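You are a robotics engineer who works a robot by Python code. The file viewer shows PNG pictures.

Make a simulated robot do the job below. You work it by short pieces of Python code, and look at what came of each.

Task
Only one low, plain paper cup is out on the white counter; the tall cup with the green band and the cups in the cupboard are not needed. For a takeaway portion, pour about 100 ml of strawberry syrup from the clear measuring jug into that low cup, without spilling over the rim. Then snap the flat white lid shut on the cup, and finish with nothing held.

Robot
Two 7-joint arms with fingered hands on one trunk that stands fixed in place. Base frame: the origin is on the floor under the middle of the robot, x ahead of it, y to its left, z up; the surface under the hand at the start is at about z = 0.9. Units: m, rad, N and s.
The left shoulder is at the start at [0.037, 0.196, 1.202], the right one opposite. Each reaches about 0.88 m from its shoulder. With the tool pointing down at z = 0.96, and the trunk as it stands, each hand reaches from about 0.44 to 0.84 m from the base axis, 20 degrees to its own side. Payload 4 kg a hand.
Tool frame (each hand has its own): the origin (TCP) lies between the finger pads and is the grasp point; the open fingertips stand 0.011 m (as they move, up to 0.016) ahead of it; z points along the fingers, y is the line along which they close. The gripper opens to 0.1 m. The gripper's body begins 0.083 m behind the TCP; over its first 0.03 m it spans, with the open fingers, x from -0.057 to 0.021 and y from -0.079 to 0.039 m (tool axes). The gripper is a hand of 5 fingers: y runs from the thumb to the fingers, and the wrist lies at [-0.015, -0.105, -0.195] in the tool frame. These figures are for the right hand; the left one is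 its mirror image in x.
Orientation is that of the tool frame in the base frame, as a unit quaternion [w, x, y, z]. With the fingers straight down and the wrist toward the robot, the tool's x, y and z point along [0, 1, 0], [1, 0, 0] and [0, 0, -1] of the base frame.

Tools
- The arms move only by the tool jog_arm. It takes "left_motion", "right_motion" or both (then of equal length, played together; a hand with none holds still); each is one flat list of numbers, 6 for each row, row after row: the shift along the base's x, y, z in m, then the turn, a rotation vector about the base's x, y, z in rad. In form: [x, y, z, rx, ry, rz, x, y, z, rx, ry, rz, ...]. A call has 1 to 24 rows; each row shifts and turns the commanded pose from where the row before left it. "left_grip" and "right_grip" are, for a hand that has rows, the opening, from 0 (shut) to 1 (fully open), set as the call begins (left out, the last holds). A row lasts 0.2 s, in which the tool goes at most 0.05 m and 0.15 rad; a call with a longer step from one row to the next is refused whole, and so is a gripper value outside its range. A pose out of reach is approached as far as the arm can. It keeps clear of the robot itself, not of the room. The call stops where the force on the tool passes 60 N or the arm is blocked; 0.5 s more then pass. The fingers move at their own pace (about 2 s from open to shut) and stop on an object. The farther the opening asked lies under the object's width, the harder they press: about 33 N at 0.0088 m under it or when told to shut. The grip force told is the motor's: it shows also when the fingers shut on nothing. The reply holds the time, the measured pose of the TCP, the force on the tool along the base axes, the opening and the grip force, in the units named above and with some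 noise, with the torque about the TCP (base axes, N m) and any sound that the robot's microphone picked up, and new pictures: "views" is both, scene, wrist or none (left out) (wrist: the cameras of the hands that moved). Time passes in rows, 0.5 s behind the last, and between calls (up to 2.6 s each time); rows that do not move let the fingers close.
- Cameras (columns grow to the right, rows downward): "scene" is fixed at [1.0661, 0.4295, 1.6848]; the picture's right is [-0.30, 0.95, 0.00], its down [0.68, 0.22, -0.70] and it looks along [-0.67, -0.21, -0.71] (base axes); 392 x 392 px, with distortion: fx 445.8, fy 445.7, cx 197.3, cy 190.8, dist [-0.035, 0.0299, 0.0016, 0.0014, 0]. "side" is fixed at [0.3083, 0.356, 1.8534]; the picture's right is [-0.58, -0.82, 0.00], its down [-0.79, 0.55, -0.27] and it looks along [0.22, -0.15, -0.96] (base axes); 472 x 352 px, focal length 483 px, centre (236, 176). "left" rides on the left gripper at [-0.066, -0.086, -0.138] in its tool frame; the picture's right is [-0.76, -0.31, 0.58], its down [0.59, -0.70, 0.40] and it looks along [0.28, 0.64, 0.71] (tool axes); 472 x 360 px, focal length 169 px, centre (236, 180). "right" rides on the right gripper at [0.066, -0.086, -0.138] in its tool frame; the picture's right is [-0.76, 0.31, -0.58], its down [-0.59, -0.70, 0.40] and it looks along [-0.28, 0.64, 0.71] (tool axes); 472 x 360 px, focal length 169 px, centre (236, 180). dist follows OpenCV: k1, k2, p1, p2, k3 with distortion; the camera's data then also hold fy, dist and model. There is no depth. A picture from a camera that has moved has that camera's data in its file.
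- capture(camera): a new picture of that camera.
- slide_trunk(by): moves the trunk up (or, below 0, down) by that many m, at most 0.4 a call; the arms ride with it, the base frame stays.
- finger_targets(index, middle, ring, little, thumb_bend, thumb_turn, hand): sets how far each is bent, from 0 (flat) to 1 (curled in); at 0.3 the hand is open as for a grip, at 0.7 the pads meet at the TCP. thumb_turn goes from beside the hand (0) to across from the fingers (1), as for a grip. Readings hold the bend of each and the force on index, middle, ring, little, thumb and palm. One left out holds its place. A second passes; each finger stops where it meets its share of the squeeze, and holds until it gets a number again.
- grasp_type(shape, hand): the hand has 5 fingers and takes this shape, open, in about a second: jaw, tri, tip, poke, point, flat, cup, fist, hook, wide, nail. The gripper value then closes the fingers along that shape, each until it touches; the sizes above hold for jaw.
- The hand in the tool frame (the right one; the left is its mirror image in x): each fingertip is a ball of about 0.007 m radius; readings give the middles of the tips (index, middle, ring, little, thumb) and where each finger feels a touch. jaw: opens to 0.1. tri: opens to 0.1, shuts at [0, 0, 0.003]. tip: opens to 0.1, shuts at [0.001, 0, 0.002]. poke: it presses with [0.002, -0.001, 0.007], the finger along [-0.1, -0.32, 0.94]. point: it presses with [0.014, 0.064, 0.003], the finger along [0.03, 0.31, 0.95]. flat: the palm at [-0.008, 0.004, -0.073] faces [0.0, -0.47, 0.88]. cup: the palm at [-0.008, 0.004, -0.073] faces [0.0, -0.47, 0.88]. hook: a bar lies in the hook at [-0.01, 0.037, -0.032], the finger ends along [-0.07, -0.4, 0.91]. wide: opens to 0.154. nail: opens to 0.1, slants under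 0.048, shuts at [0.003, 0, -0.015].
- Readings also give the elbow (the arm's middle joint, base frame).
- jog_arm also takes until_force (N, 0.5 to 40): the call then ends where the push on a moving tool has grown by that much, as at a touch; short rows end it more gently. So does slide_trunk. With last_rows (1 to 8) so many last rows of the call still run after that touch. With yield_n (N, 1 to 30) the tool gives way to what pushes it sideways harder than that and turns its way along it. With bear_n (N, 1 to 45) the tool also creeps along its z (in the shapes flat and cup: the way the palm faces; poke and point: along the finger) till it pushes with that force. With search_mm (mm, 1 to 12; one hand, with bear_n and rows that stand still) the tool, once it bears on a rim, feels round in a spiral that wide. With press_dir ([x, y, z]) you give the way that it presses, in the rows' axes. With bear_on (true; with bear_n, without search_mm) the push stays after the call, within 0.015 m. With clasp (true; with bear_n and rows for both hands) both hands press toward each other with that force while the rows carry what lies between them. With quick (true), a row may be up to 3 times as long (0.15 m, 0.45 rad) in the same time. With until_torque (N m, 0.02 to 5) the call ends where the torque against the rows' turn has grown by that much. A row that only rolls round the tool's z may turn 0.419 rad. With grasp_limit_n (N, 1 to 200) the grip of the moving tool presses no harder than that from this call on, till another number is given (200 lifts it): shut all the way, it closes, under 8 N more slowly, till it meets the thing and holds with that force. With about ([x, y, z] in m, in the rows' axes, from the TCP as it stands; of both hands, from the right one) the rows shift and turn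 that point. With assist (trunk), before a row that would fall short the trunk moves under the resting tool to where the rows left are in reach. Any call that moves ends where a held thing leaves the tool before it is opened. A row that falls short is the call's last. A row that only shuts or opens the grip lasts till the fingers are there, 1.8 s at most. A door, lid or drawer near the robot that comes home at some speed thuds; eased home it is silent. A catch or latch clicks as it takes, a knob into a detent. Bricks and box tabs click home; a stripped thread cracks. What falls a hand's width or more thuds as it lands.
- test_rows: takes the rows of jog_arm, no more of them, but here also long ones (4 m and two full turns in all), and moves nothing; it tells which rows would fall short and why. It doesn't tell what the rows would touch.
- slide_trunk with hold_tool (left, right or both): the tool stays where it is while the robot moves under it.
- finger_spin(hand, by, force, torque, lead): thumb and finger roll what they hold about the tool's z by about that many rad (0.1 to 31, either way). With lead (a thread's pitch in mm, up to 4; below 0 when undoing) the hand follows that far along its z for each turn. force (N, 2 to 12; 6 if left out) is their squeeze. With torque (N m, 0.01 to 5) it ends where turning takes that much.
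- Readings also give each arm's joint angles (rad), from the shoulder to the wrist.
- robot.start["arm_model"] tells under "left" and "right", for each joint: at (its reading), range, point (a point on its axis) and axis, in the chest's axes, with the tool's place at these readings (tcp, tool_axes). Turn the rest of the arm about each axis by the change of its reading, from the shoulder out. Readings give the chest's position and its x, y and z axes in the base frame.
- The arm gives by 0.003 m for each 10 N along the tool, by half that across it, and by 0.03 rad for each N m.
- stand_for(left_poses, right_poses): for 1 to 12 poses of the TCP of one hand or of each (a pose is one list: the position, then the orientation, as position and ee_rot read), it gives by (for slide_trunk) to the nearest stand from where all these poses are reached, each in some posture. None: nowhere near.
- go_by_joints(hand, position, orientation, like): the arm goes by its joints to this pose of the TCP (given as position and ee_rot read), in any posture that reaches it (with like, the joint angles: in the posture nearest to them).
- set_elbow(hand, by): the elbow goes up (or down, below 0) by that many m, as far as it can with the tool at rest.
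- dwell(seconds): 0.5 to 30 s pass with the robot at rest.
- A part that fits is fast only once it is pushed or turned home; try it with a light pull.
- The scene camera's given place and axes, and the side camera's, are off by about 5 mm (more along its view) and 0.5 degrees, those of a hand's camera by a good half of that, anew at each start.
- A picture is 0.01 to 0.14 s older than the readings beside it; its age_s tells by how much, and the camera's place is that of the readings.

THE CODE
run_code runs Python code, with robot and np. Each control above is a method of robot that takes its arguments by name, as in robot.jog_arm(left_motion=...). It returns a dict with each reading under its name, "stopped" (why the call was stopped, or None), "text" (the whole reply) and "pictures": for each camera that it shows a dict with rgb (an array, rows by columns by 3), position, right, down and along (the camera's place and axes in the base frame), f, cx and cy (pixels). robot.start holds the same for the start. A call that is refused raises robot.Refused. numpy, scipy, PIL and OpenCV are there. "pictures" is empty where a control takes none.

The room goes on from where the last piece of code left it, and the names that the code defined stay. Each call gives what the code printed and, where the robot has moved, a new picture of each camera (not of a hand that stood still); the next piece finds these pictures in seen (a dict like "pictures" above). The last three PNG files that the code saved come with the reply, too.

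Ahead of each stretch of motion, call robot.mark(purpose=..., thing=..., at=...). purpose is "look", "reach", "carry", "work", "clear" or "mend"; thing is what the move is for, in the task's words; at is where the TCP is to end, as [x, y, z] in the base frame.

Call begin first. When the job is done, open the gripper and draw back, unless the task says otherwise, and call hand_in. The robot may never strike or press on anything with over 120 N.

Request:
begin()

```text
The code runs in /workdir/runs/start0.
t: 0.0
left_position: [0.3861, 0.4435, 1.1994]
left_ee_rot: [0.0, 0.707, 0.707, 0.0]
left_ft_force: [-0.2, 0.3, 0.1]
left_moment: [-0.04, -0.03, 0.0]
left_grip_width: 0.0999
left_grip_force: 0.1
left_shape: jaw
left_bend: [0.3, 0.3, 0.3, 0.3, 0.3, 0.98]
left_finger forces: [0.1, 0.0, 0.0, 0.0, 0.1, 0.0]
left_fingertips: [[-0.0058, 0.0548, -0.0001], [0.011, 0.0569, 0.0039], [0.0283, 0.0578, -0.0002], [0.0435, 0.053, -0.0204], [0.0003, -0.0591, 0.0029]]
left_joint angles: [0.351, 1.386, 0.511, 2.004, 1.475, -1.78, 0.346]
left_elbow: [0.0792, 0.5385, 1.161]
right_position: [0.45, -0.0337, 1.2804]
right_ee_rot: [0.001, 0.707, 0.707, 0.0]
right_ft_force: [0.1, -0.5, 1.0]
right_moment: [0.0, -0.04, -0.02]
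right_grip_width: 0.0999
right_grip_force: 0.1
right_shape: jaw
right_bend: [0.3, 0.3, 0.3, 0.3, 0.3, 0.98]
right_finger forces: [0.0, 0.1, 0.0, 0.1, 0.0, 0.0]
right_fingertips: [[0.0061, 0.0553, 0.0005], [-0.0117, 0.0579, 0.0039], [-0.028, 0.0562, -0.0002], [-0.0433, 0.053, -0.0212], [0.0, -0.0576, 0.003]]
right_joint angles: [1.927, 0.449, -1.042, 1.888, 1.367, -2.011, 1.309]
right_elbow: [0.336, -0.321, 1.3101]
trunk travel left (down, up): [-0.4, 0.347]
chest position: [0.0179, 0.0013, 1.2032]
chest axes: [[0.9983, 0.0001, -0.0582], [-0.0002, 1.0, -0.0001], [0.0582, 0.0001, 0.9983]]
at 0 s; pictures: scene, right, left, side
```

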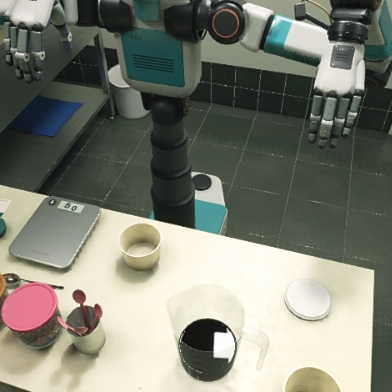

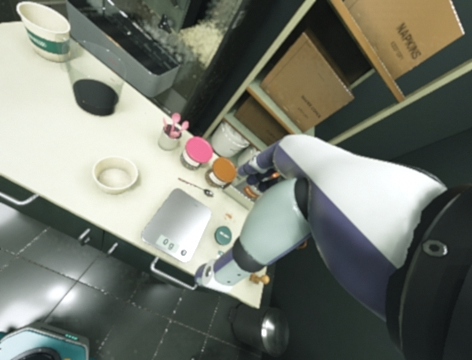

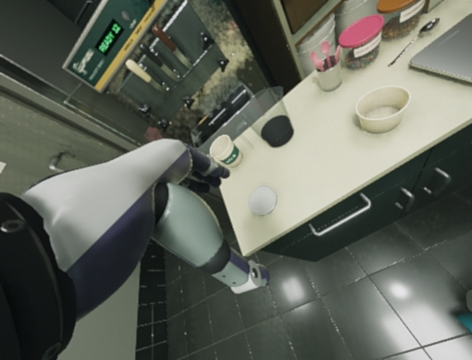

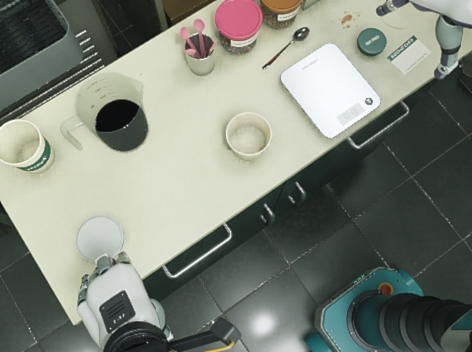

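```python
from PIL import Image
import cv2, json
print(robot.start.keys())
P=robot.start['pictures']
for k,v in P.items():
    print(k,{a:b for a,b in v.items() if a!='rgb'})
print(robot.start['arm_model'])
def up(rgb,box,s,name):
    x0,y0,x1,y1=box
    im=Image.fromarray(np.asarray(rgb).astype(np.uint8)).crop(box).resize(((x1-x0)*s,(y1-y0)*s),Image.BICUBIC); im.save(name)
up(P['scene']['rgb'],(0,180,392,392),3,'a.png')
up(P['side']['rgb'],(0,0,472,352),3,'b.png')
print([m for m in dir(robot) if not m.startswith('_')])
```

```text
dict_keys(['stopped', 'text', 't', 'left_position', 'left_ee_rot', 'left_ft_force', 'left_moment', 'left_grip_width', 'left_grip_force', 'left_shape', 'left_bend', 'left_finger forces', 'left_fingertips', 'left_joint angles', 'left_elbow', 'right_position', 'right_ee_rot', 'right_ft_force', 'right_moment', 'right_grip_width', 'right_grip_force', 'right_shape', 'right_bend', 'right_finger forces', 'right_fingertips', 'right_joint angles', 'right_elbow', 'trunk travel left (down, up)', 'chest position', 'chest axes', 'pictures', 'arm_model'])
scene {'position': array([1.0661, 0.4295, 1.6848]), 'right': array([-0.3032,  0.9529,  0.    ]), 'down': array([ 0.6804,  0.2165, -0.7002]), 'along': array([-0.6672, -0.2123, -0.714 ]), 'f': 445.8, 'cx': 197.3, 'cy': 190.8, 'fy': 445.7, 'dist': array([-0.035 ,  0.0299,  0.0016,  0.0014,  0.    ]), 'model': 'radial', 'age_s': 0.067}
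right {'position': array([0.3646, 0.0329, 1.4187]), 'right': array([ 0.3072, -0.757 ,  0.5767]), 'down': array([-0.7027, -0.5891, -0.399 ]), 'along': array([ 0.6417, -0.2827, -0.7129]), 'f': 169.4, 'cx': 236.0, 'cy': 180.0, 'age_s': 0.09}
left {'position': array([0.3004, 0.3788, 1.338 ]), 'right': array([-0.309 , -0.7574, -0.5753]), 'down': array([-0.7036,  0.5891, -0.3976]), 'along': array([ 0.64  ,  0.2819, -0.7147]), 'f': 169.4, 'cx': 236.0, 'cy': 180.0, 'age_s': 0.088}
side {'position': array([0.3083, 0.356 , 1.8534]), 'right': array([-0.5751, -0.8181,  0.    ]), 'down': array([-0.7886,  0.5543, -0.266 ]), 'along': array([ 0.2176, -0.153 , -0.964 ]), 'f': 483.1, 'cx': 236.0, 'cy': 176.0, 'age_s': 0.1}
{'left': {'at': [0.35011, 1.38579, 0.51086, 2.00434, 1.47515, -1.78006, 0.34558], 'range': [[-1.15192, 2.96706], [-0.40143, 2.56563], [-2.56563, 2.56563], [0.03491, 2.51327], [-2.86234, 2.86234], [-2.00713, 2.00713], [-3.00197, 3.00197]], 'point': [[0.0196, 0.125, 0.0003], [0.0196, 0.196, 0.0003], [0.0261, 0.2972, -0.0175], [0.0611, 0.5361, -0.0361], [0.1287, 0.5308, 0.0451], [0.2509, 0.4594, 0.2076], [0.2865, 0.4594, 0.1656]], 'axis': [[0.0, -1.0, -0.0001], [0.9392, 0.0, 0.3434], [-0.0632, -0.9829, 0.1727], [0.7537, -0.1604, -0.6374], [-0.5672, 0.3313, -0.754], [-0.2587, -0.9408, -0.2188], [-0.6471, 0.0006, 0.7624]], 'slides': [False, False, False, False, False, False, False], 'tcp': [0.3672, 0.4443, 0.019], 'tool_axes': [[0.0005, 1.0, -0.0004], [0.9983, -0.0005, 0.058], [0.058, -0.0004, -0.9983]]}, 'right': {'at': [1.92667, 0.44907, -1.04144, 1.88757, 1.36659, -2.0101, 1.30917], 'range': [[-1.15192, 2.96706], [-0.40143, 2.56563], [-2.56563, 2.56563], [0.03491, 2.51327], [-2.86234, 2.86234], [-2.00713, 2.00713], [-3.00197, 3.00197]], 'point': [[0.0196, -0.1254, 0.0003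], [0.0196, -0.1964, 0.0002], [0.1065, -0.2411, 0.0326], [0.3146, -0.3217, 0.1264], [0.3309, -0.2383, 0.1895], [0.3101, -0.05, 0.2921], [0.3457, -0.05, 0.2501]], 'axis': [[0.0, -1.0, -0.0001], [0.3488, 0.0001, -0.9372], [0.8443, -0.4342, 0.3142], [-0.5065, -0.4549, 0.7324], [-0.0967, 0.8741, 0.4761], [0.7362, -0.2591, 0.6252], [0.6473, 0.0002, -0.7622]], 'slides': [False, False, False, False, False, False, False], 'tcp': [0.4264, -0.0349, 0.1036], 'tool_axes': [[0.0001, 1.0, 0.0004], [0.9983, -0.0001, 0.0582], [0.0582, 0.0004, -0.9983]]}}
['Refused', 'start']
at 0 s; pictures: a.png, b.png
```

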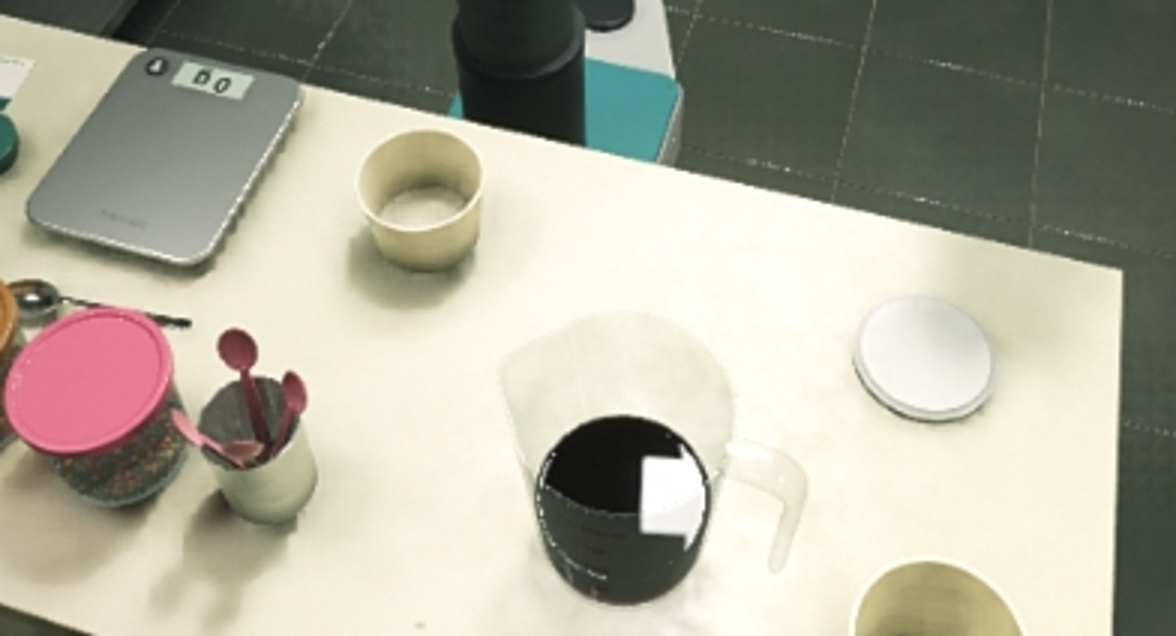

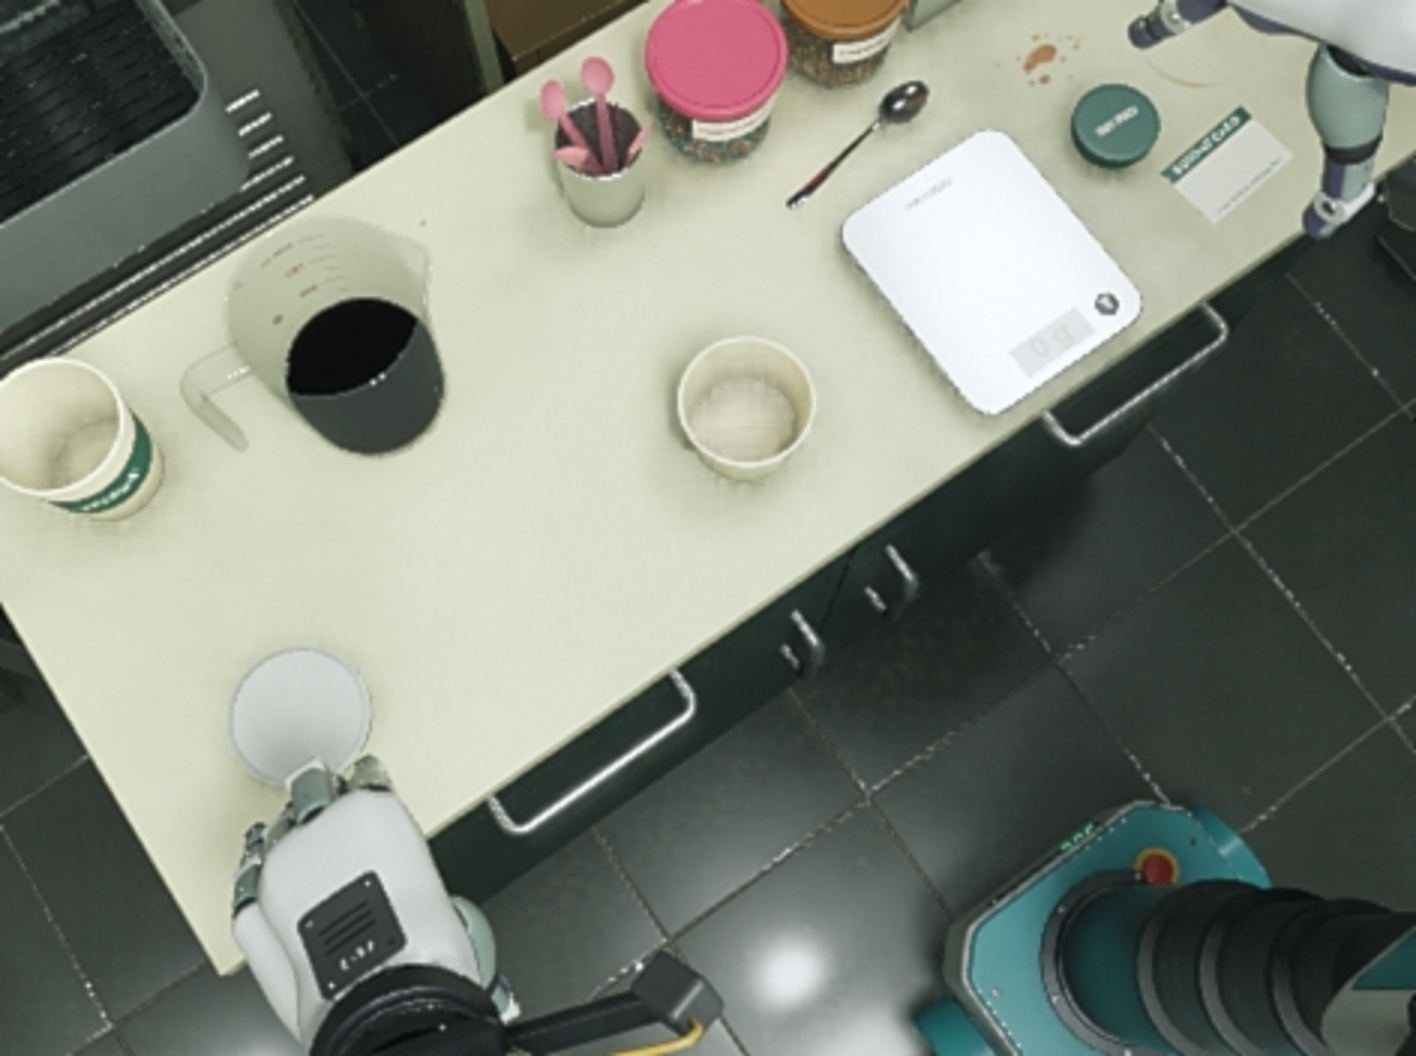

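```python
def avgcap(cam,n=8):
    ims=[];c=None
    for i in range(n):
        r=robot.capture(camera=cam)
        c=r['pictures'][cam]
        ims.append(np.asarray(c['rgb']).astype(float))
    c=dict(c); c['rgb']=np.mean(ims,0)
    return c
C0={k:avgcap(k) for k in ['scene','side','left','right']}
def proj(c,p):
    p=np.atleast_2d(np.asarray(p,float))-c['position']
    x=p@c['right'];y=p@c['down'];z=p@c['along']
    x=x/z;y=y/z
    if 'dist' in c:
        k1,k2,p1,p2,k3=c['dist'];r2=x*x+y*y
        rad=1+k1*r2+k2*r2**2+k3*r2**3
        x,y=x*rad+2*p1*x*y+p2*(r2+2*x*x),y*rad+p1*(r2+2*y*y)+2*p2*x*y
    return np.stack([c['f']*x+c['cx'],c.get('fy',c['f'])*y+c['cy']],-1)
def ray(c,uv):
    x=(uv[0]-c['cx'])/c['f'];y=(uv[1]-c['cy'])/c.get('fy',c['f'])
    if 'dist' in c:
        xy=cv2.undistortPoints(np.array([[[x,y]]],float),np.eye(3),np.array(c['dist']))[0,0];x,y=xy
    d=x*c['right']+y*c['down']+c['along']
    return d/np.linalg.norm(d)
def onz(c,uv,z):
    d=ray(c,uv);return c['position']+d*(z-c['position'][2])/d[2]
def tri(obs):
    A=np.zeros((3,3));b=np.zeros(3)
    for c,uv in obs:
        d=ray(c,uv);M=np.eye(3)-np.outer(d,d);A+=M;b+=M@c['position']
    p=np.linalg.solve(A,b)
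    return p,[np.round(proj(c,p)[0]-uv,2) for c,uv in obs]
from PIL import ImageDraw
def zoom(c,box,s,name=None,curves=(),gain=None,grid=True):
    x0,y0,x1,y1=box
    a=np.asarray(c['rgb']).astype(float)
    if gain: a=(a-gain[0])*255/(gain[1]-gain[0])
    im=Image.fromarray(np.clip(a,0,255).astype(np.uint8)).crop(box).resize(((x1-x0)*s,(y1-y0)*s),Image.BICUBIC)
    d=ImageDraw.Draw(im)
    if grid:
        for x in range((x0+9)//10*10,x1,10):
            d.line([((x-x0+.5)*s,0),((x-x0+.5)*s,8)],fill=(255,0,0)); d.text(((x-x0+.5)*s+2,8),str(x),fill=(255,0,0))
        for y in range((y0+9)//10*10,y1,10):
            d.line([(0,(y-y0+.5)*s),(8,(y-y0+.5)*s)],fill=(255,0,0)); d.text((10,(y-y0+.5)*s-5),str(y),fill=(255,0,0))
    for cv in curves:
        uv=proj(c,cv)
        for u,v in uv:
            X=(u-x0+.5)*s;Y=(v-y0+.5)*s
            d.ellipse([X-1,Y-1,X+1,Y+1],fill=(255,0,0))
    if name: im.save(name)
    return im
zoom(C0['scene'],(155,272,285,392),8,'a.png',gain=(150,255))
zoom(C0['side'],(45,55,165,165),8,'b.png',gain=(90,240))
a=zoom(C0['left'],(200,75,310,175),8); b=zoom(C0['right'],(35,30,145,130),8)
im=Image.new('RGB',(a.width*2,a.height));im.paste(a,(0,0));im.paste(b,(a.width,0));im.save('c.png')
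```

```text
at 0 s; pictures: a.png, b.png, c.png
```

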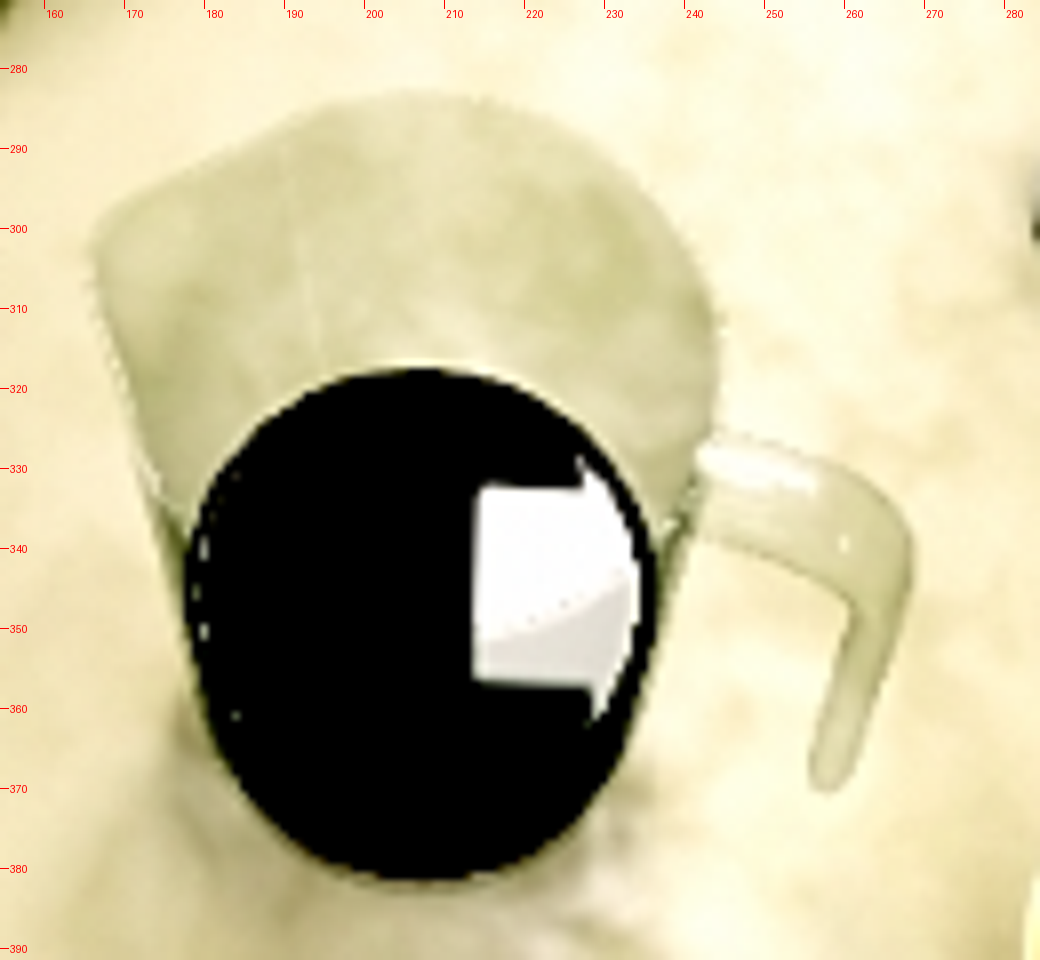

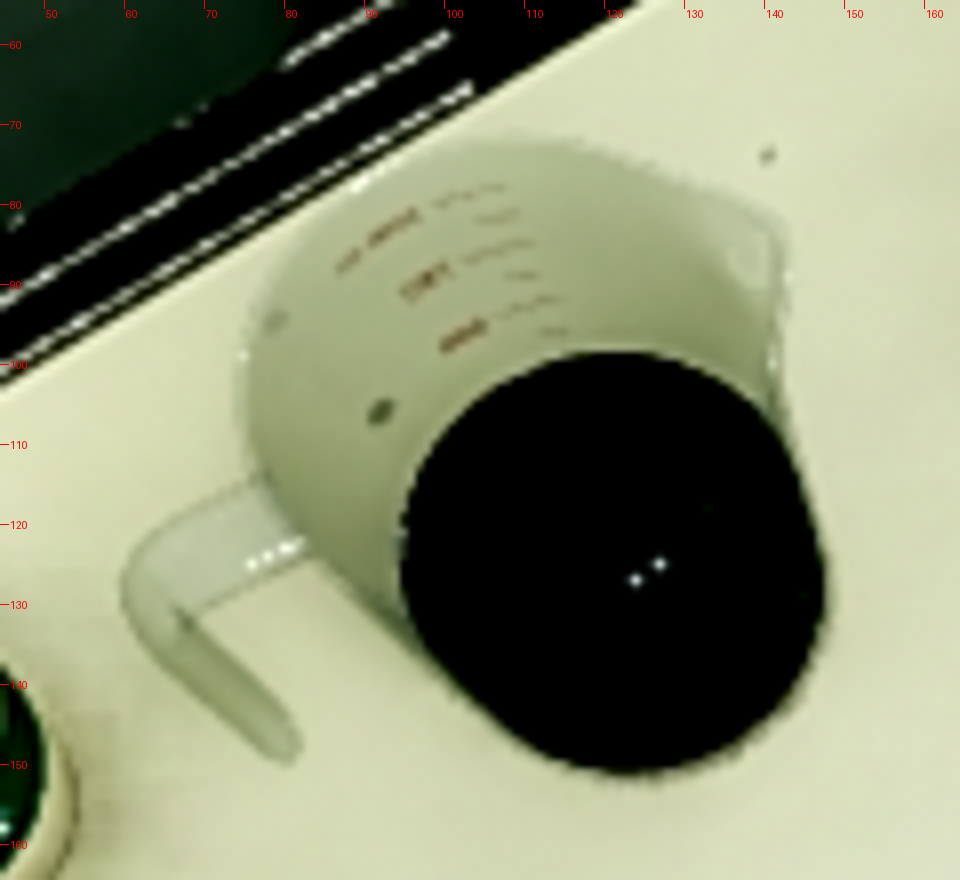

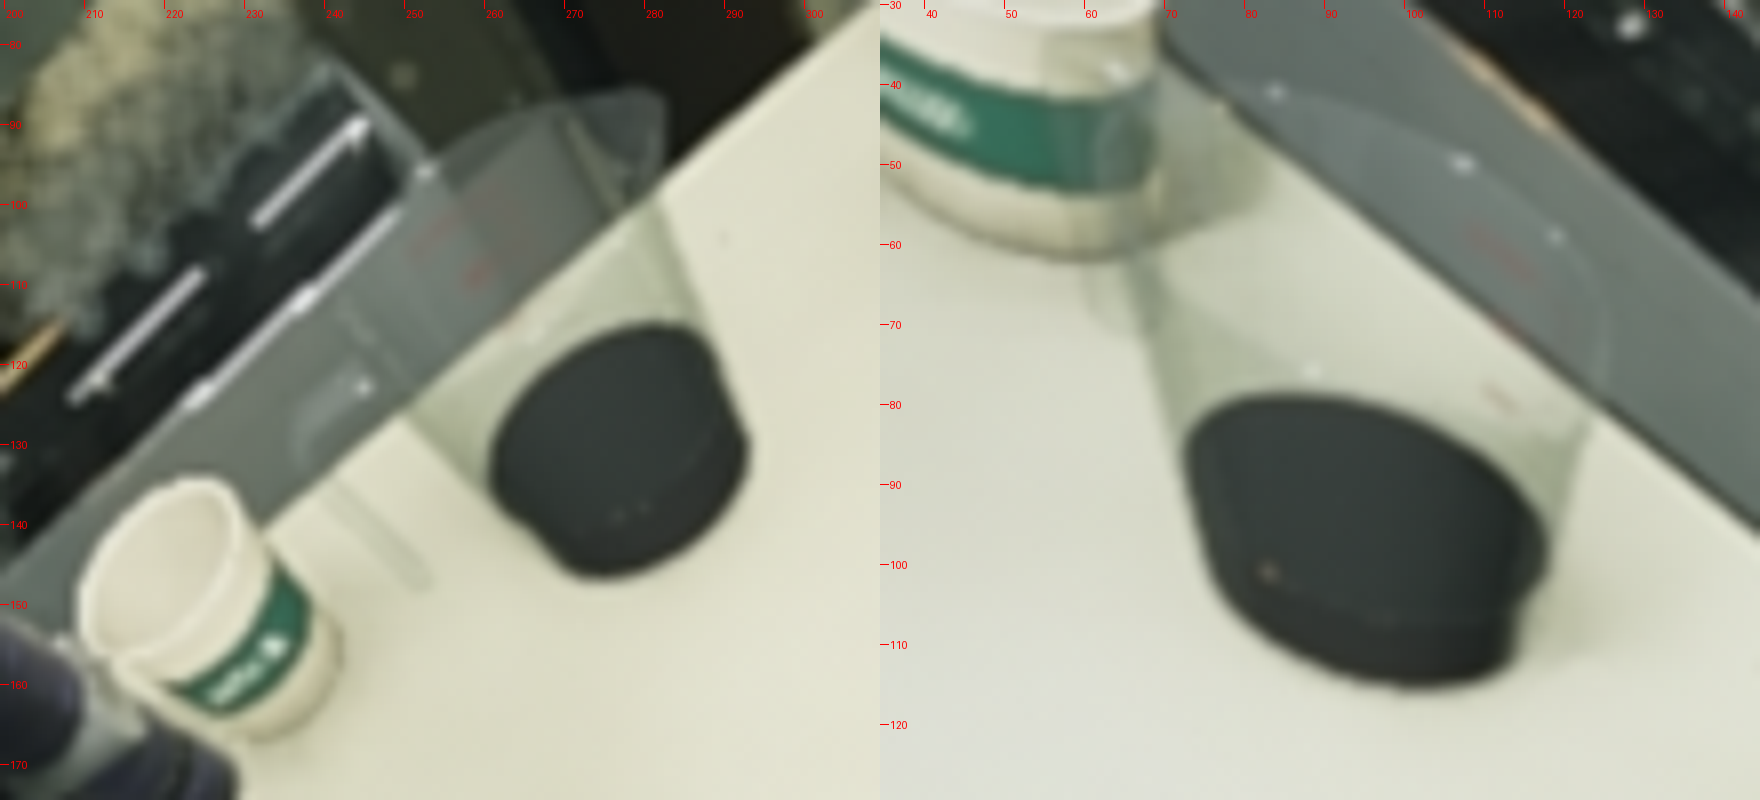

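```python
def side_by_side(ims,name):
    W=sum(i.width for i in ims);H=max(i.height for i in ims)
    im=Image.new('RGB',(W,H));x=0
    for i in ims: im.paste(i,(x,0));x+=i.width
    im.save(name)
side_by_side([zoom(C0['scene'],(110,215,170,280),12),zoom(C0['side'],(218,105,280,168),12)],'a.png')
side_by_side([zoom(C0['scene'],(277,268,340,330),12,gain=(100,255)),zoom(C0['side'],(70,208,132,270),12,gain=(100,255))],'b.png')
side_by_side([zoom(C0['left'],(348,78,418,140),9),zoom(C0['right'],(85,148,145,205),9),zoom(C0['left'],(240,178,288,225),10,gain=(100,255))],'c.png')
```

```text
at 0 s; pictures: a.png, b.png, c.png
```

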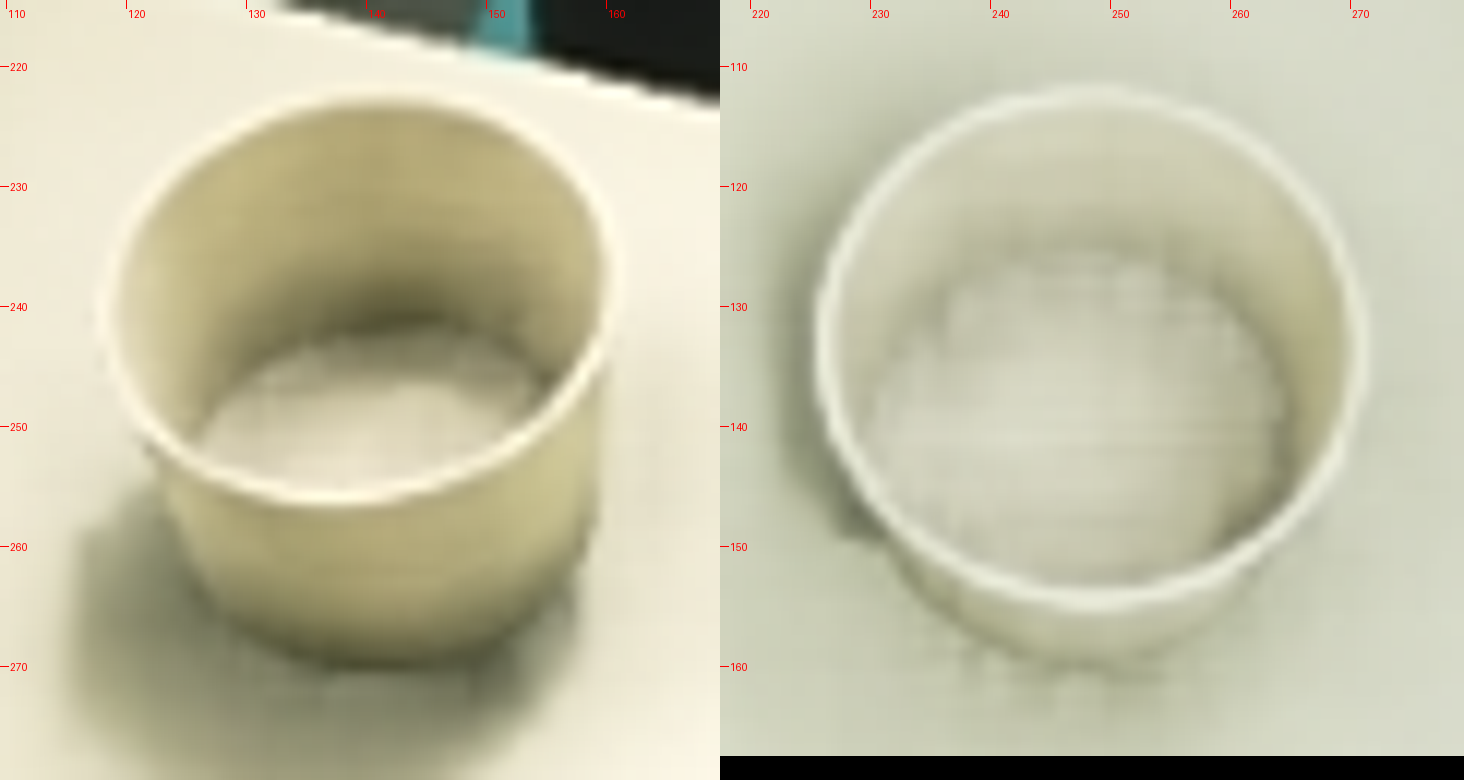

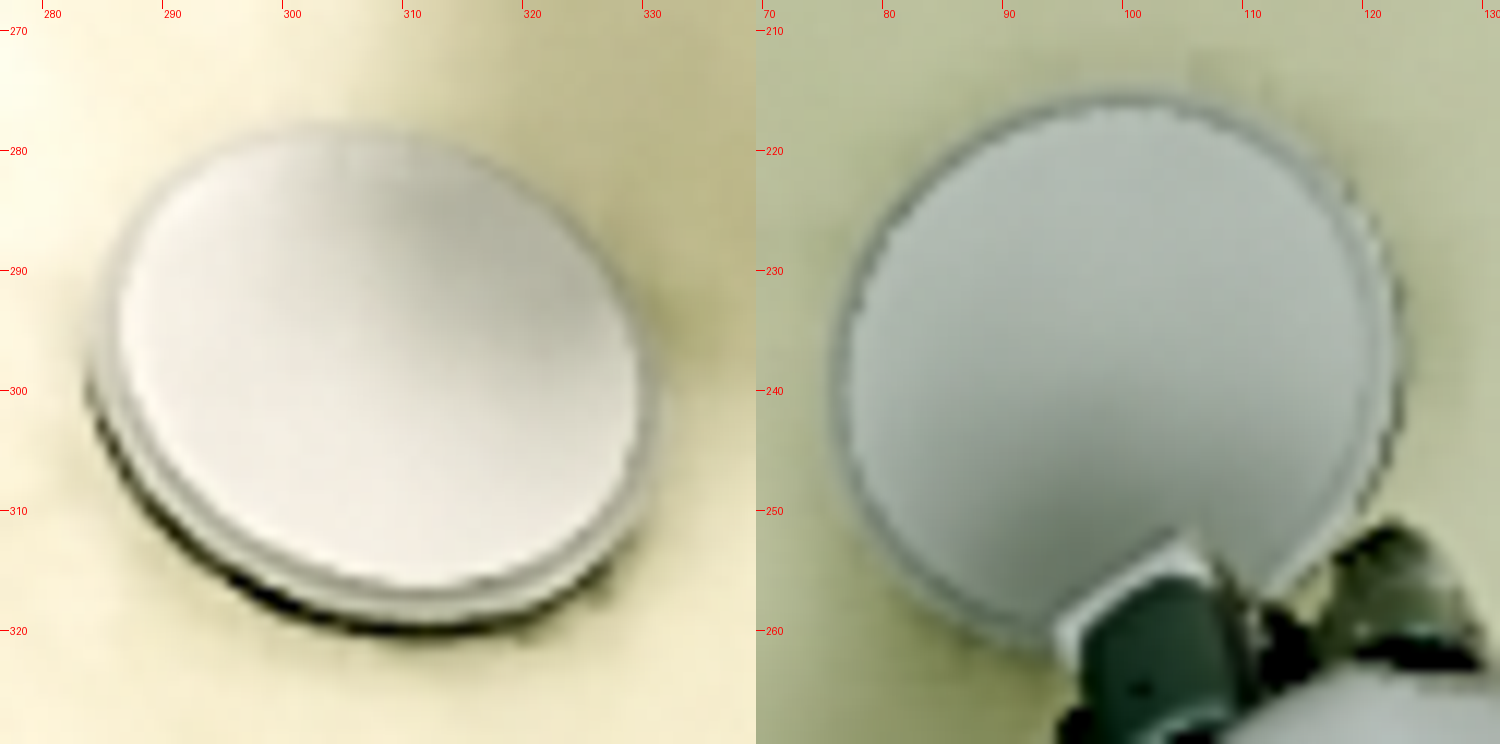

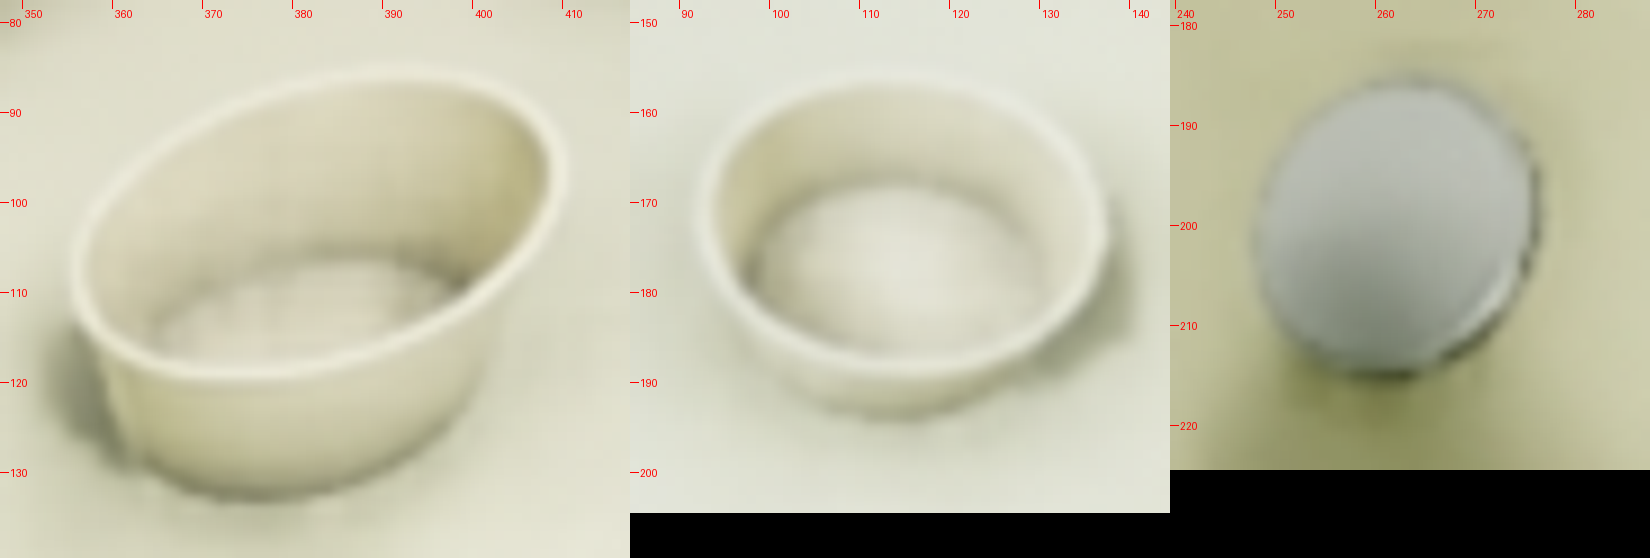

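```python
from scipy.optimize import least_squares
from scipy.spatial.transform import Rotation as Rot
from scipy.ndimage import map_coordinates
for k in C0:
    if k!='scene' and C0[k]['cx']==236.0:
        C0[k]['cx']-=.5;C0[k]['cy']-=.5
def Z(box,s,pts,off=0): return np.array([[(x-off)/s+box[0]-.5,y/s+box[1]-.5] for x,y in pts])
def circ(c,r,n=72,a0=0,a1=2*np.pi):
    a=np.linspace(a0,a1,n,endpoint=False);return np.array(c)+r*np.stack([np.cos(a),np.sin(a),0*a],1)
rim0={'scene':Z((110,215),12,[(105,320),(615,270),(380,92),(340,498),(180,455),(540,410),(200,145),(560,155)]),
'side':Z((218,105),12,[(823,340),(1358,335),(1097,93),(1097,600),(900,165),(1290,170),(900,525),(1290,520)],720),
'left':Z((348,78),9,[(78,270),(560,172),(410,72),(240,373),(200,130),(470,295),(120,345),(520,100)]),
'right':Z((85,148),9,[(703,210),(1100,222),(890,75),(915,368)],630)}
def cres(c,uvs,cen,r):
    out=[]
    for uv in uvs:
        p=onz(c,uv,cen[2]);d=p[:2]-cen[:2];n=np.linalg.norm(d)
        a=np.arctan2(d[1],d[0]);q=proj(c,[cen+r*np.array([np.cos(a+e),np.sin(a+e),0]) for e in(0,1e-3)])
        t=q[1]-q[0];t/=np.linalg.norm(t);w=uv-q[0]
        out.append(w[0]*t[1]-w[1]*t[0])
    return np.array(out)
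f=least_squares(lambda x:np.concatenate([cres(C0[k],v,x[:3],x[3]) for k,v in rim0.items()]),[.52,.1,.95,.04]);print(f.x,f.fun.round(1))
for k,v in rim0.items():
    g=least_squares(lambda x:cres(C0[k],v,np.r_[x[:2],f.x[2]],x[2]),[.52,.1,.04]);print(k,g.x.round(4))
side_by_side([zoom(C0['scene'],(360,255,390,285),12),zoom(C0['side'],(60,310,90,340),12),zoom(C0['left'],(230,240,260,270),12)],'a.png')
side_by_side([zoom(C0['scene'],(30,185,110,275),7),zoom(C0['side'],(275,35,390,145),6),zoom(C0['right'],(135,180,220,270),6)],'b.png')
side_by_side([zoom(C0['scene'],(125,372,155,392),12,gain=(150,255)),zoom(C0['left'],(0,0,472,360),2,grid=False)],'c.png')
```

```text
[0.55933066 0.14504014 0.9633961  0.04409256] [-0.2  0.8 -0.4  0.5 -0.1  1.8 -0.8  0.2 -1.5  1.5 -2.3  2.5 -2.8 -1.1
  0.6  2.8  1.4 -1.4  1.5 -1.3  2.5 -1.3 -0.4  0.2 -3.1  2.5  0.5 -1. ]
scene [0.5584 0.1429 0.0437]
side [0.5652 0.1444 0.0441]
left [0.5544 0.1462 0.0433]
right [-64.2032 -35.9526  74.1389]
at 0 s; pictures: a.png, b.png, c.png
```

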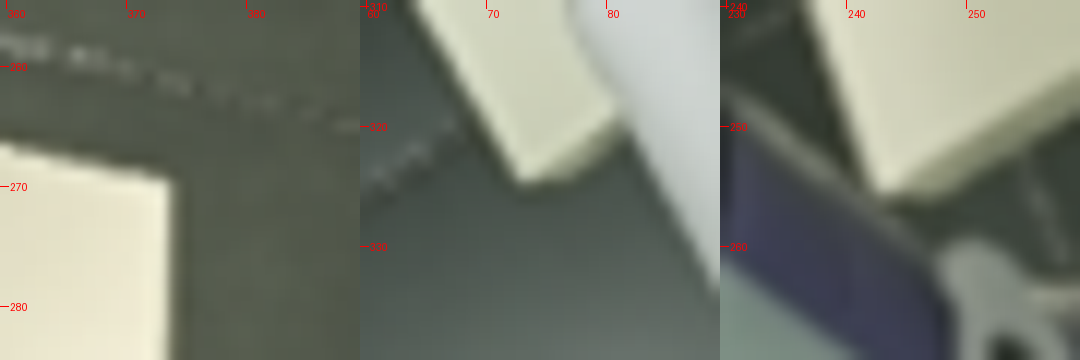

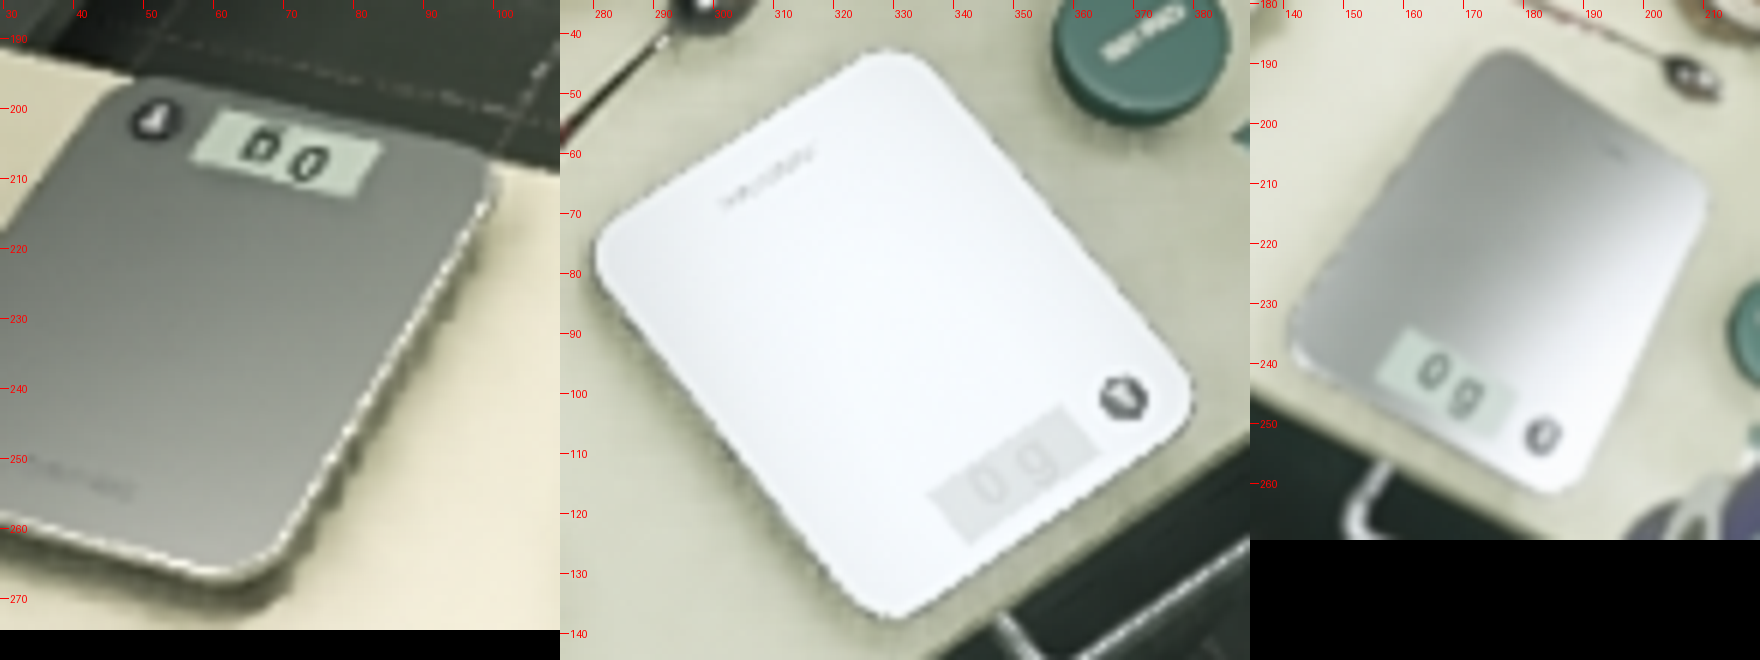

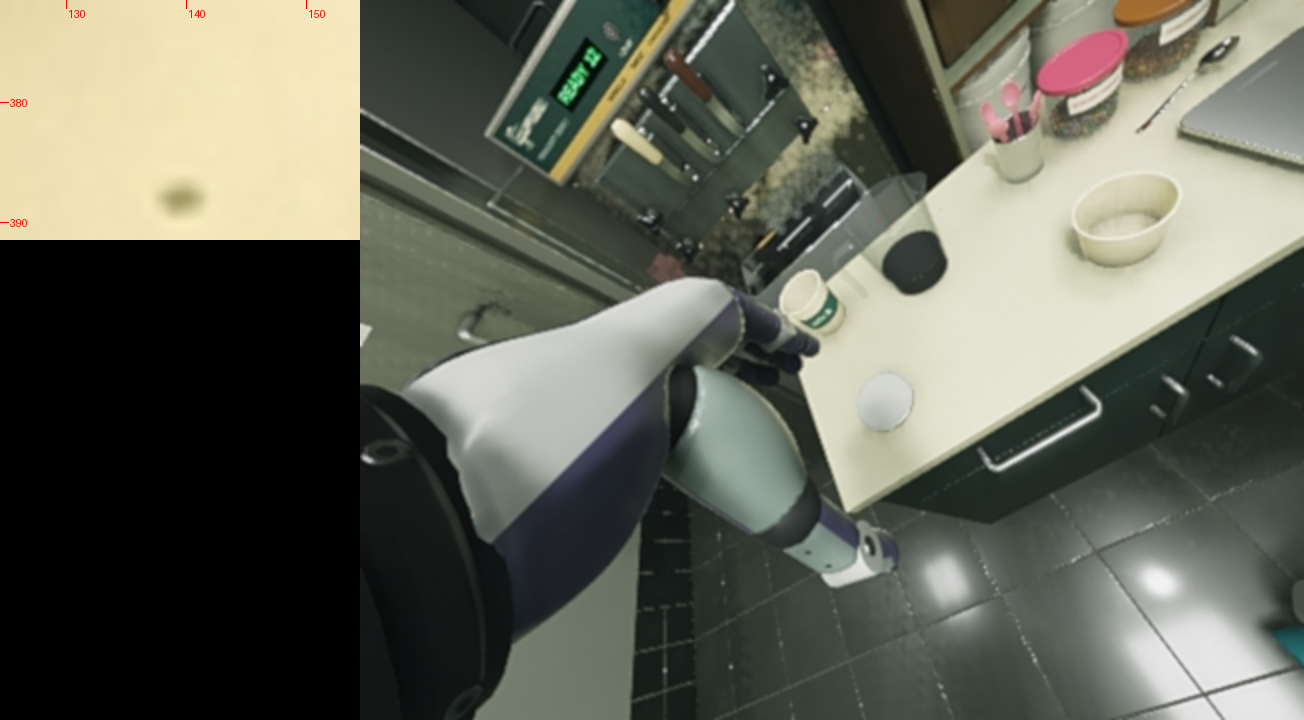

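```python
def gray(c): return np.asarray(c['rgb']).astype(float).mean(2)
def snap(c,uv,mode,rng=2.5,img=None,closed=True,minq=0):
    g=gray(c) if img is None else img
    t=np.gradient(uv,axis=0);t/=np.linalg.norm(t,axis=1)[:,None];n=np.stack([t[:,1],-t[:,0]],1)
    if closed and np.mean(np.sum((uv-uv.mean(0))*n,1))<0:n=-n
    s=np.arange(-rng,rng+.01,.1);out=[];Q=[]
    def S(p): return map_coordinates(g,[p[:,1],p[:,0]],order=3,mode='nearest')
    from scipy.ndimage import spline_filter
    gf=spline_filter(g,3)
    def S(p): return map_coordinates(gf,[p[:,1],p[:,0]],order=3,mode='nearest',prefilter=False)
    for p,nn,tt in zip(uv,n,t):
        def prof(o): return np.mean([S(p+np.outer(s+o,nn)+k*tt) for k in(-.7,0,.7)],0)
        if mode=='ridge': q=prof(0)-.5*(prof(1.6)+prof(-1.6))
        elif mode=='valley': q=-prof(0)+.5*(prof(1.6)+prof(-1.6))
        elif mode=='up': q=prof(.6)-prof(-.6)
        elif mode=='down': q=prof(-.6)-prof(.6)
        else: q=abs(prof(.6)-prof(-.6))
        i=np.argmax(q)
        if 0<i<len(s)-1 and q[i]>minq: out.append(p+s[i]*nn)
    return np.array(out).reshape(-1,2)
def adj(c,d):
    c=dict(c);R=Rot.from_rotvec(d[3:]).as_matrix();c['position']=c['position']+d[:3]
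    for k in('right','down','along'):c[k]=R@c[k]
    return c
def rays(c,uv):
    x=(uv[:,0]-c['cx'])/c['f'];y=(uv[:,1]-c['cy'])/c.get('fy',c['f'])
    if 'dist' in c:
        xy=cv2.undistortPoints(np.stack([x,y],1)[:,None],np.eye(3),np.array(c['dist']))[:,0];x,y=xy.T
    return np.outer(x,c['right'])+np.outer(y,c['down'])+c['along']
def onzs(c,uv,z):
    d=rays(c,uv);return c['position']+d*((z-c['position'][2])/d[:,2])[:,None]
def cres(c,uv,cen,r):
    p=onzs(c,uv,cen[2]);d=p-cen;a=np.arctan2(d[:,1],d[:,0])
    q0=proj(c,cen+r*np.stack([np.cos(a),np.sin(a),0*a],1));q1=proj(c,cen+r*np.stack([np.cos(a+1e-3),np.sin(a+1e-3),0*a],1))
    t=q1-q0;t/=np.linalg.norm(t,axis=1)[:,None];w=uv-q0
    return w[:,0]*t[:,1]-w[:,1]*t[:,0]
def fit1(c,uv,z,x0):
    return least_squares(lambda x:cres(c,uv,np.r_[x[:2],z],x[2]),x0,loss='soft_l1',f_scale=.4).x
rim={}
for k,v in rim0.items():
    x=fit1(C0[k],v,.96,[.56,.145,.044])
    for it in range(2):
        pts=snap(C0[k],proj(C0[k],circ([x[0],x[1],.96],x[2],40)),'ridge',2,minq=3)
        x=fit1(C0[k],pts,.96,x)
    rim[k]=pts;print(k,x.round(4),len(pts),cres(C0[k],pts,np.r_[x[:2],.96],x[2]).std())
PT={'corner':{'scene':(373.8,269.6),'side':(72.9,324.9),'left':(242.2,255.6)},
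'spot':{'scene':(139.6,388.0),'side':(140.5,73.8),'left':(290,104.1)},
'button':{'scene':(51.8,201.6),'side':(368.5,100.8),'right':(183.3,252.2)},
'zero':{'scene':(73.6,207.8),'side':(345.9,115.6),'right':(165,241.2)},
'logo':{'scene':(40.5,252.6),'side':(309,63.8)}}
for k,v in PT.items(): print(k,tri([(C0[c],np.array(u)) for c,u in v.items()]))
print(onz(C0['side'],(60,88),.9),onz(C0['side'],(180,22),.9),onz(C0['side'],(200,258),.9),onz(C0['side'],(400,105),.9),onz(C0['side'],(0,203),.9))
```

```text
scene [0.5559 0.1422 0.0438] 40 0.11033775081996071
side [0.5659 0.1437 0.0438] 40 0.08491763757376637
left [0.5568 0.1446 0.0439] 40 0.06611572808779007
right [0.5553 0.149  0.0439] 40 0.09118152230137594
corner (array([0.45190095, 0.61941661, 0.91171927]), [array([0.58, 0.61]), array([2.37, 2.86]), array([-0.86, -2.26])])
spot (array([0.82064235, 0.24402491, 0.90356925]), [array([-1.8 ,  0.99]), array([1.07, 2.95]), array([-0.99, -0.9 ])])
button (array([ 0.48689244, -0.11328557,  0.91727469]), [array([1.1 , 0.19]), array([1.1 , 2.24]), array([ 2.17, -1.62])])
zero (array([ 0.4885114 , -0.05379091,  0.91736329]), [array([1.32, 0.1 ]), array([1.02, 2.04]), array([ 2.42, -1.48])])
logo (array([ 0.62949788, -0.05976539,  0.92371076]), [array([-0.88, -0.31]), array([-0.59,  0.76])])
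[0.90101642 0.40159985 0.9       ] [0.88744044 0.10109992 0.9       ] [0.42654132 0.35767746 0.9       ] [ 0.44932963 -0.17209104  0.9       ] [0.74944661 0.62606591 0.9       ]
at 0 s; pictures: none, as the robot has not moved
```

```python
# counter edges
def edgepts(c,a,b,n=30,rng=3):
    uv=np.linspace(a,b,n);p=snap(c,uv,'abs',rng,closed=False,minq=15);return p
ED={'near':{'scene':edgepts(C0['scene'],(230,238.3),(368,268.3),20,2.5),'side':None},}
ED={'near':{'scene':np.vstack([edgepts(C0['scene'],(230,238.3),(368,268.3),14),edgepts(C0['scene'],(2,187),(42,196),5),edgepts(C0['scene'],(106,210.5),(146,219),5)])},
'left':{'scene':edgepts(C0['scene'],(373.6,275),(371,385),12),'side':edgepts(C0['side'],(3,206),(70,320),12),'left':edgepts(C0['left'],(223,195),(241,250),8)},
'far':{'side':np.vstack([edgepts(C0['side'],(100,69.5),(155,37),8)]),'scene':edgepts(C0['scene'],(2,381.5),(27,390),4),'left':edgepts(C0['left'],(285,96),(312,73),5),'right':edgepts(C0['right'],(127,84),(158,108),6)}}
# lid top face & syrup
lid0={'scene':Z((277,268),12,[(118,320),(640,380),(420,587),(350,140),(200,510),(580,520),(560,225),(190,180)]),
'side':Z((70,208),12,[(850,385),(1120,108),(1366,350),(920,190),(1290,180),(900,540),(1320,510)],756)}
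lid={}
for k,v in lid0.items():
    x=fit1(C0[k],v,.91,[.55,.52,.044]);print('lid',k,x.round(4))
    pts=snap(C0[k],proj(C0[k],circ([x[0],x[1],.91],x[2],40)),'down',1.2,minq=4)
    if k=='side':pts=pts[~((pts[:,1]>248)&(pts[:,0]>90))]
    x=fit1(C0[k],pts,.91,x);lid[k]=pts;print('lid',k,x.round(4),len(pts),cres(C0[k],pts,np.r_[x[:2],.91],x[2]).std())
def drawpts(c,box,s,ptsl,gain=None):
    im=zoom(c,box,s,gain=gain);d=ImageDraw.Draw(im)
    for pts in ptsl:
        for u,v in pts:
            X=(u-box[0]+.5)*s;Y=(v-box[1]+.5)*s;d.ellipse([X-1.5,Y-1.5,X+1.5,Y+1.5],fill=(255,0,0))
    return im
for e,v in ED.items():
    for k,p in v.items():
        w=onzs(C0[k],p,.9);print(e,k,len(p),w[0].round(4),w[-1].round(4))
side_by_side([zoom(C0['scene'],(165,305,250,390),9,gain=(0,110)),zoom(C0['side'],(85,88,160,160),10,gain=(0,110))],'a.png')
side_by_side([zoom(C0['left'],(252,108,300,153),14,gain=(20,90)),zoom(C0['right'],(65,70,125,122),14,gain=(20,90))],'b.png')
```

```text
lid scene [0.556  0.4963 0.0423]
lid scene [0.5556 0.4967 0.0421] 36 0.13015338169164578
lid side [0.5714 0.498  0.0423]
lid side [0.5717 0.498  0.0419] 31 0.08219224793887472
near scene 24 [0.4493 0.3105 0.9   ] [0.4531 0.1096 0.9   ]
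left scene 12 [0.4555 0.6212 0.9   ] [0.6911 0.625  0.9   ]
left side 12 [0.7405 0.6244 0.9   ] [0.4716 0.6236 0.9   ]
left left 8 [0.6723 0.6263 0.9   ] [0.4651 0.6256 0.9   ]
far side 8 [0.8891 0.3085 0.9   ] [0.8897 0.1672 0.9   ]
far scene 4 [0.8811 0.0118 0.9   ] [0.8803 0.0617 0.9   ]
far left 5 [0.8783 0.2316 0.9   ] [0.8761 0.1173 0.9   ]
far right 6 [0.8785 0.3576 0.9   ] [0.8786 0.2337 0.9   ]
at 0 s; pictures: a.png, b.png
```

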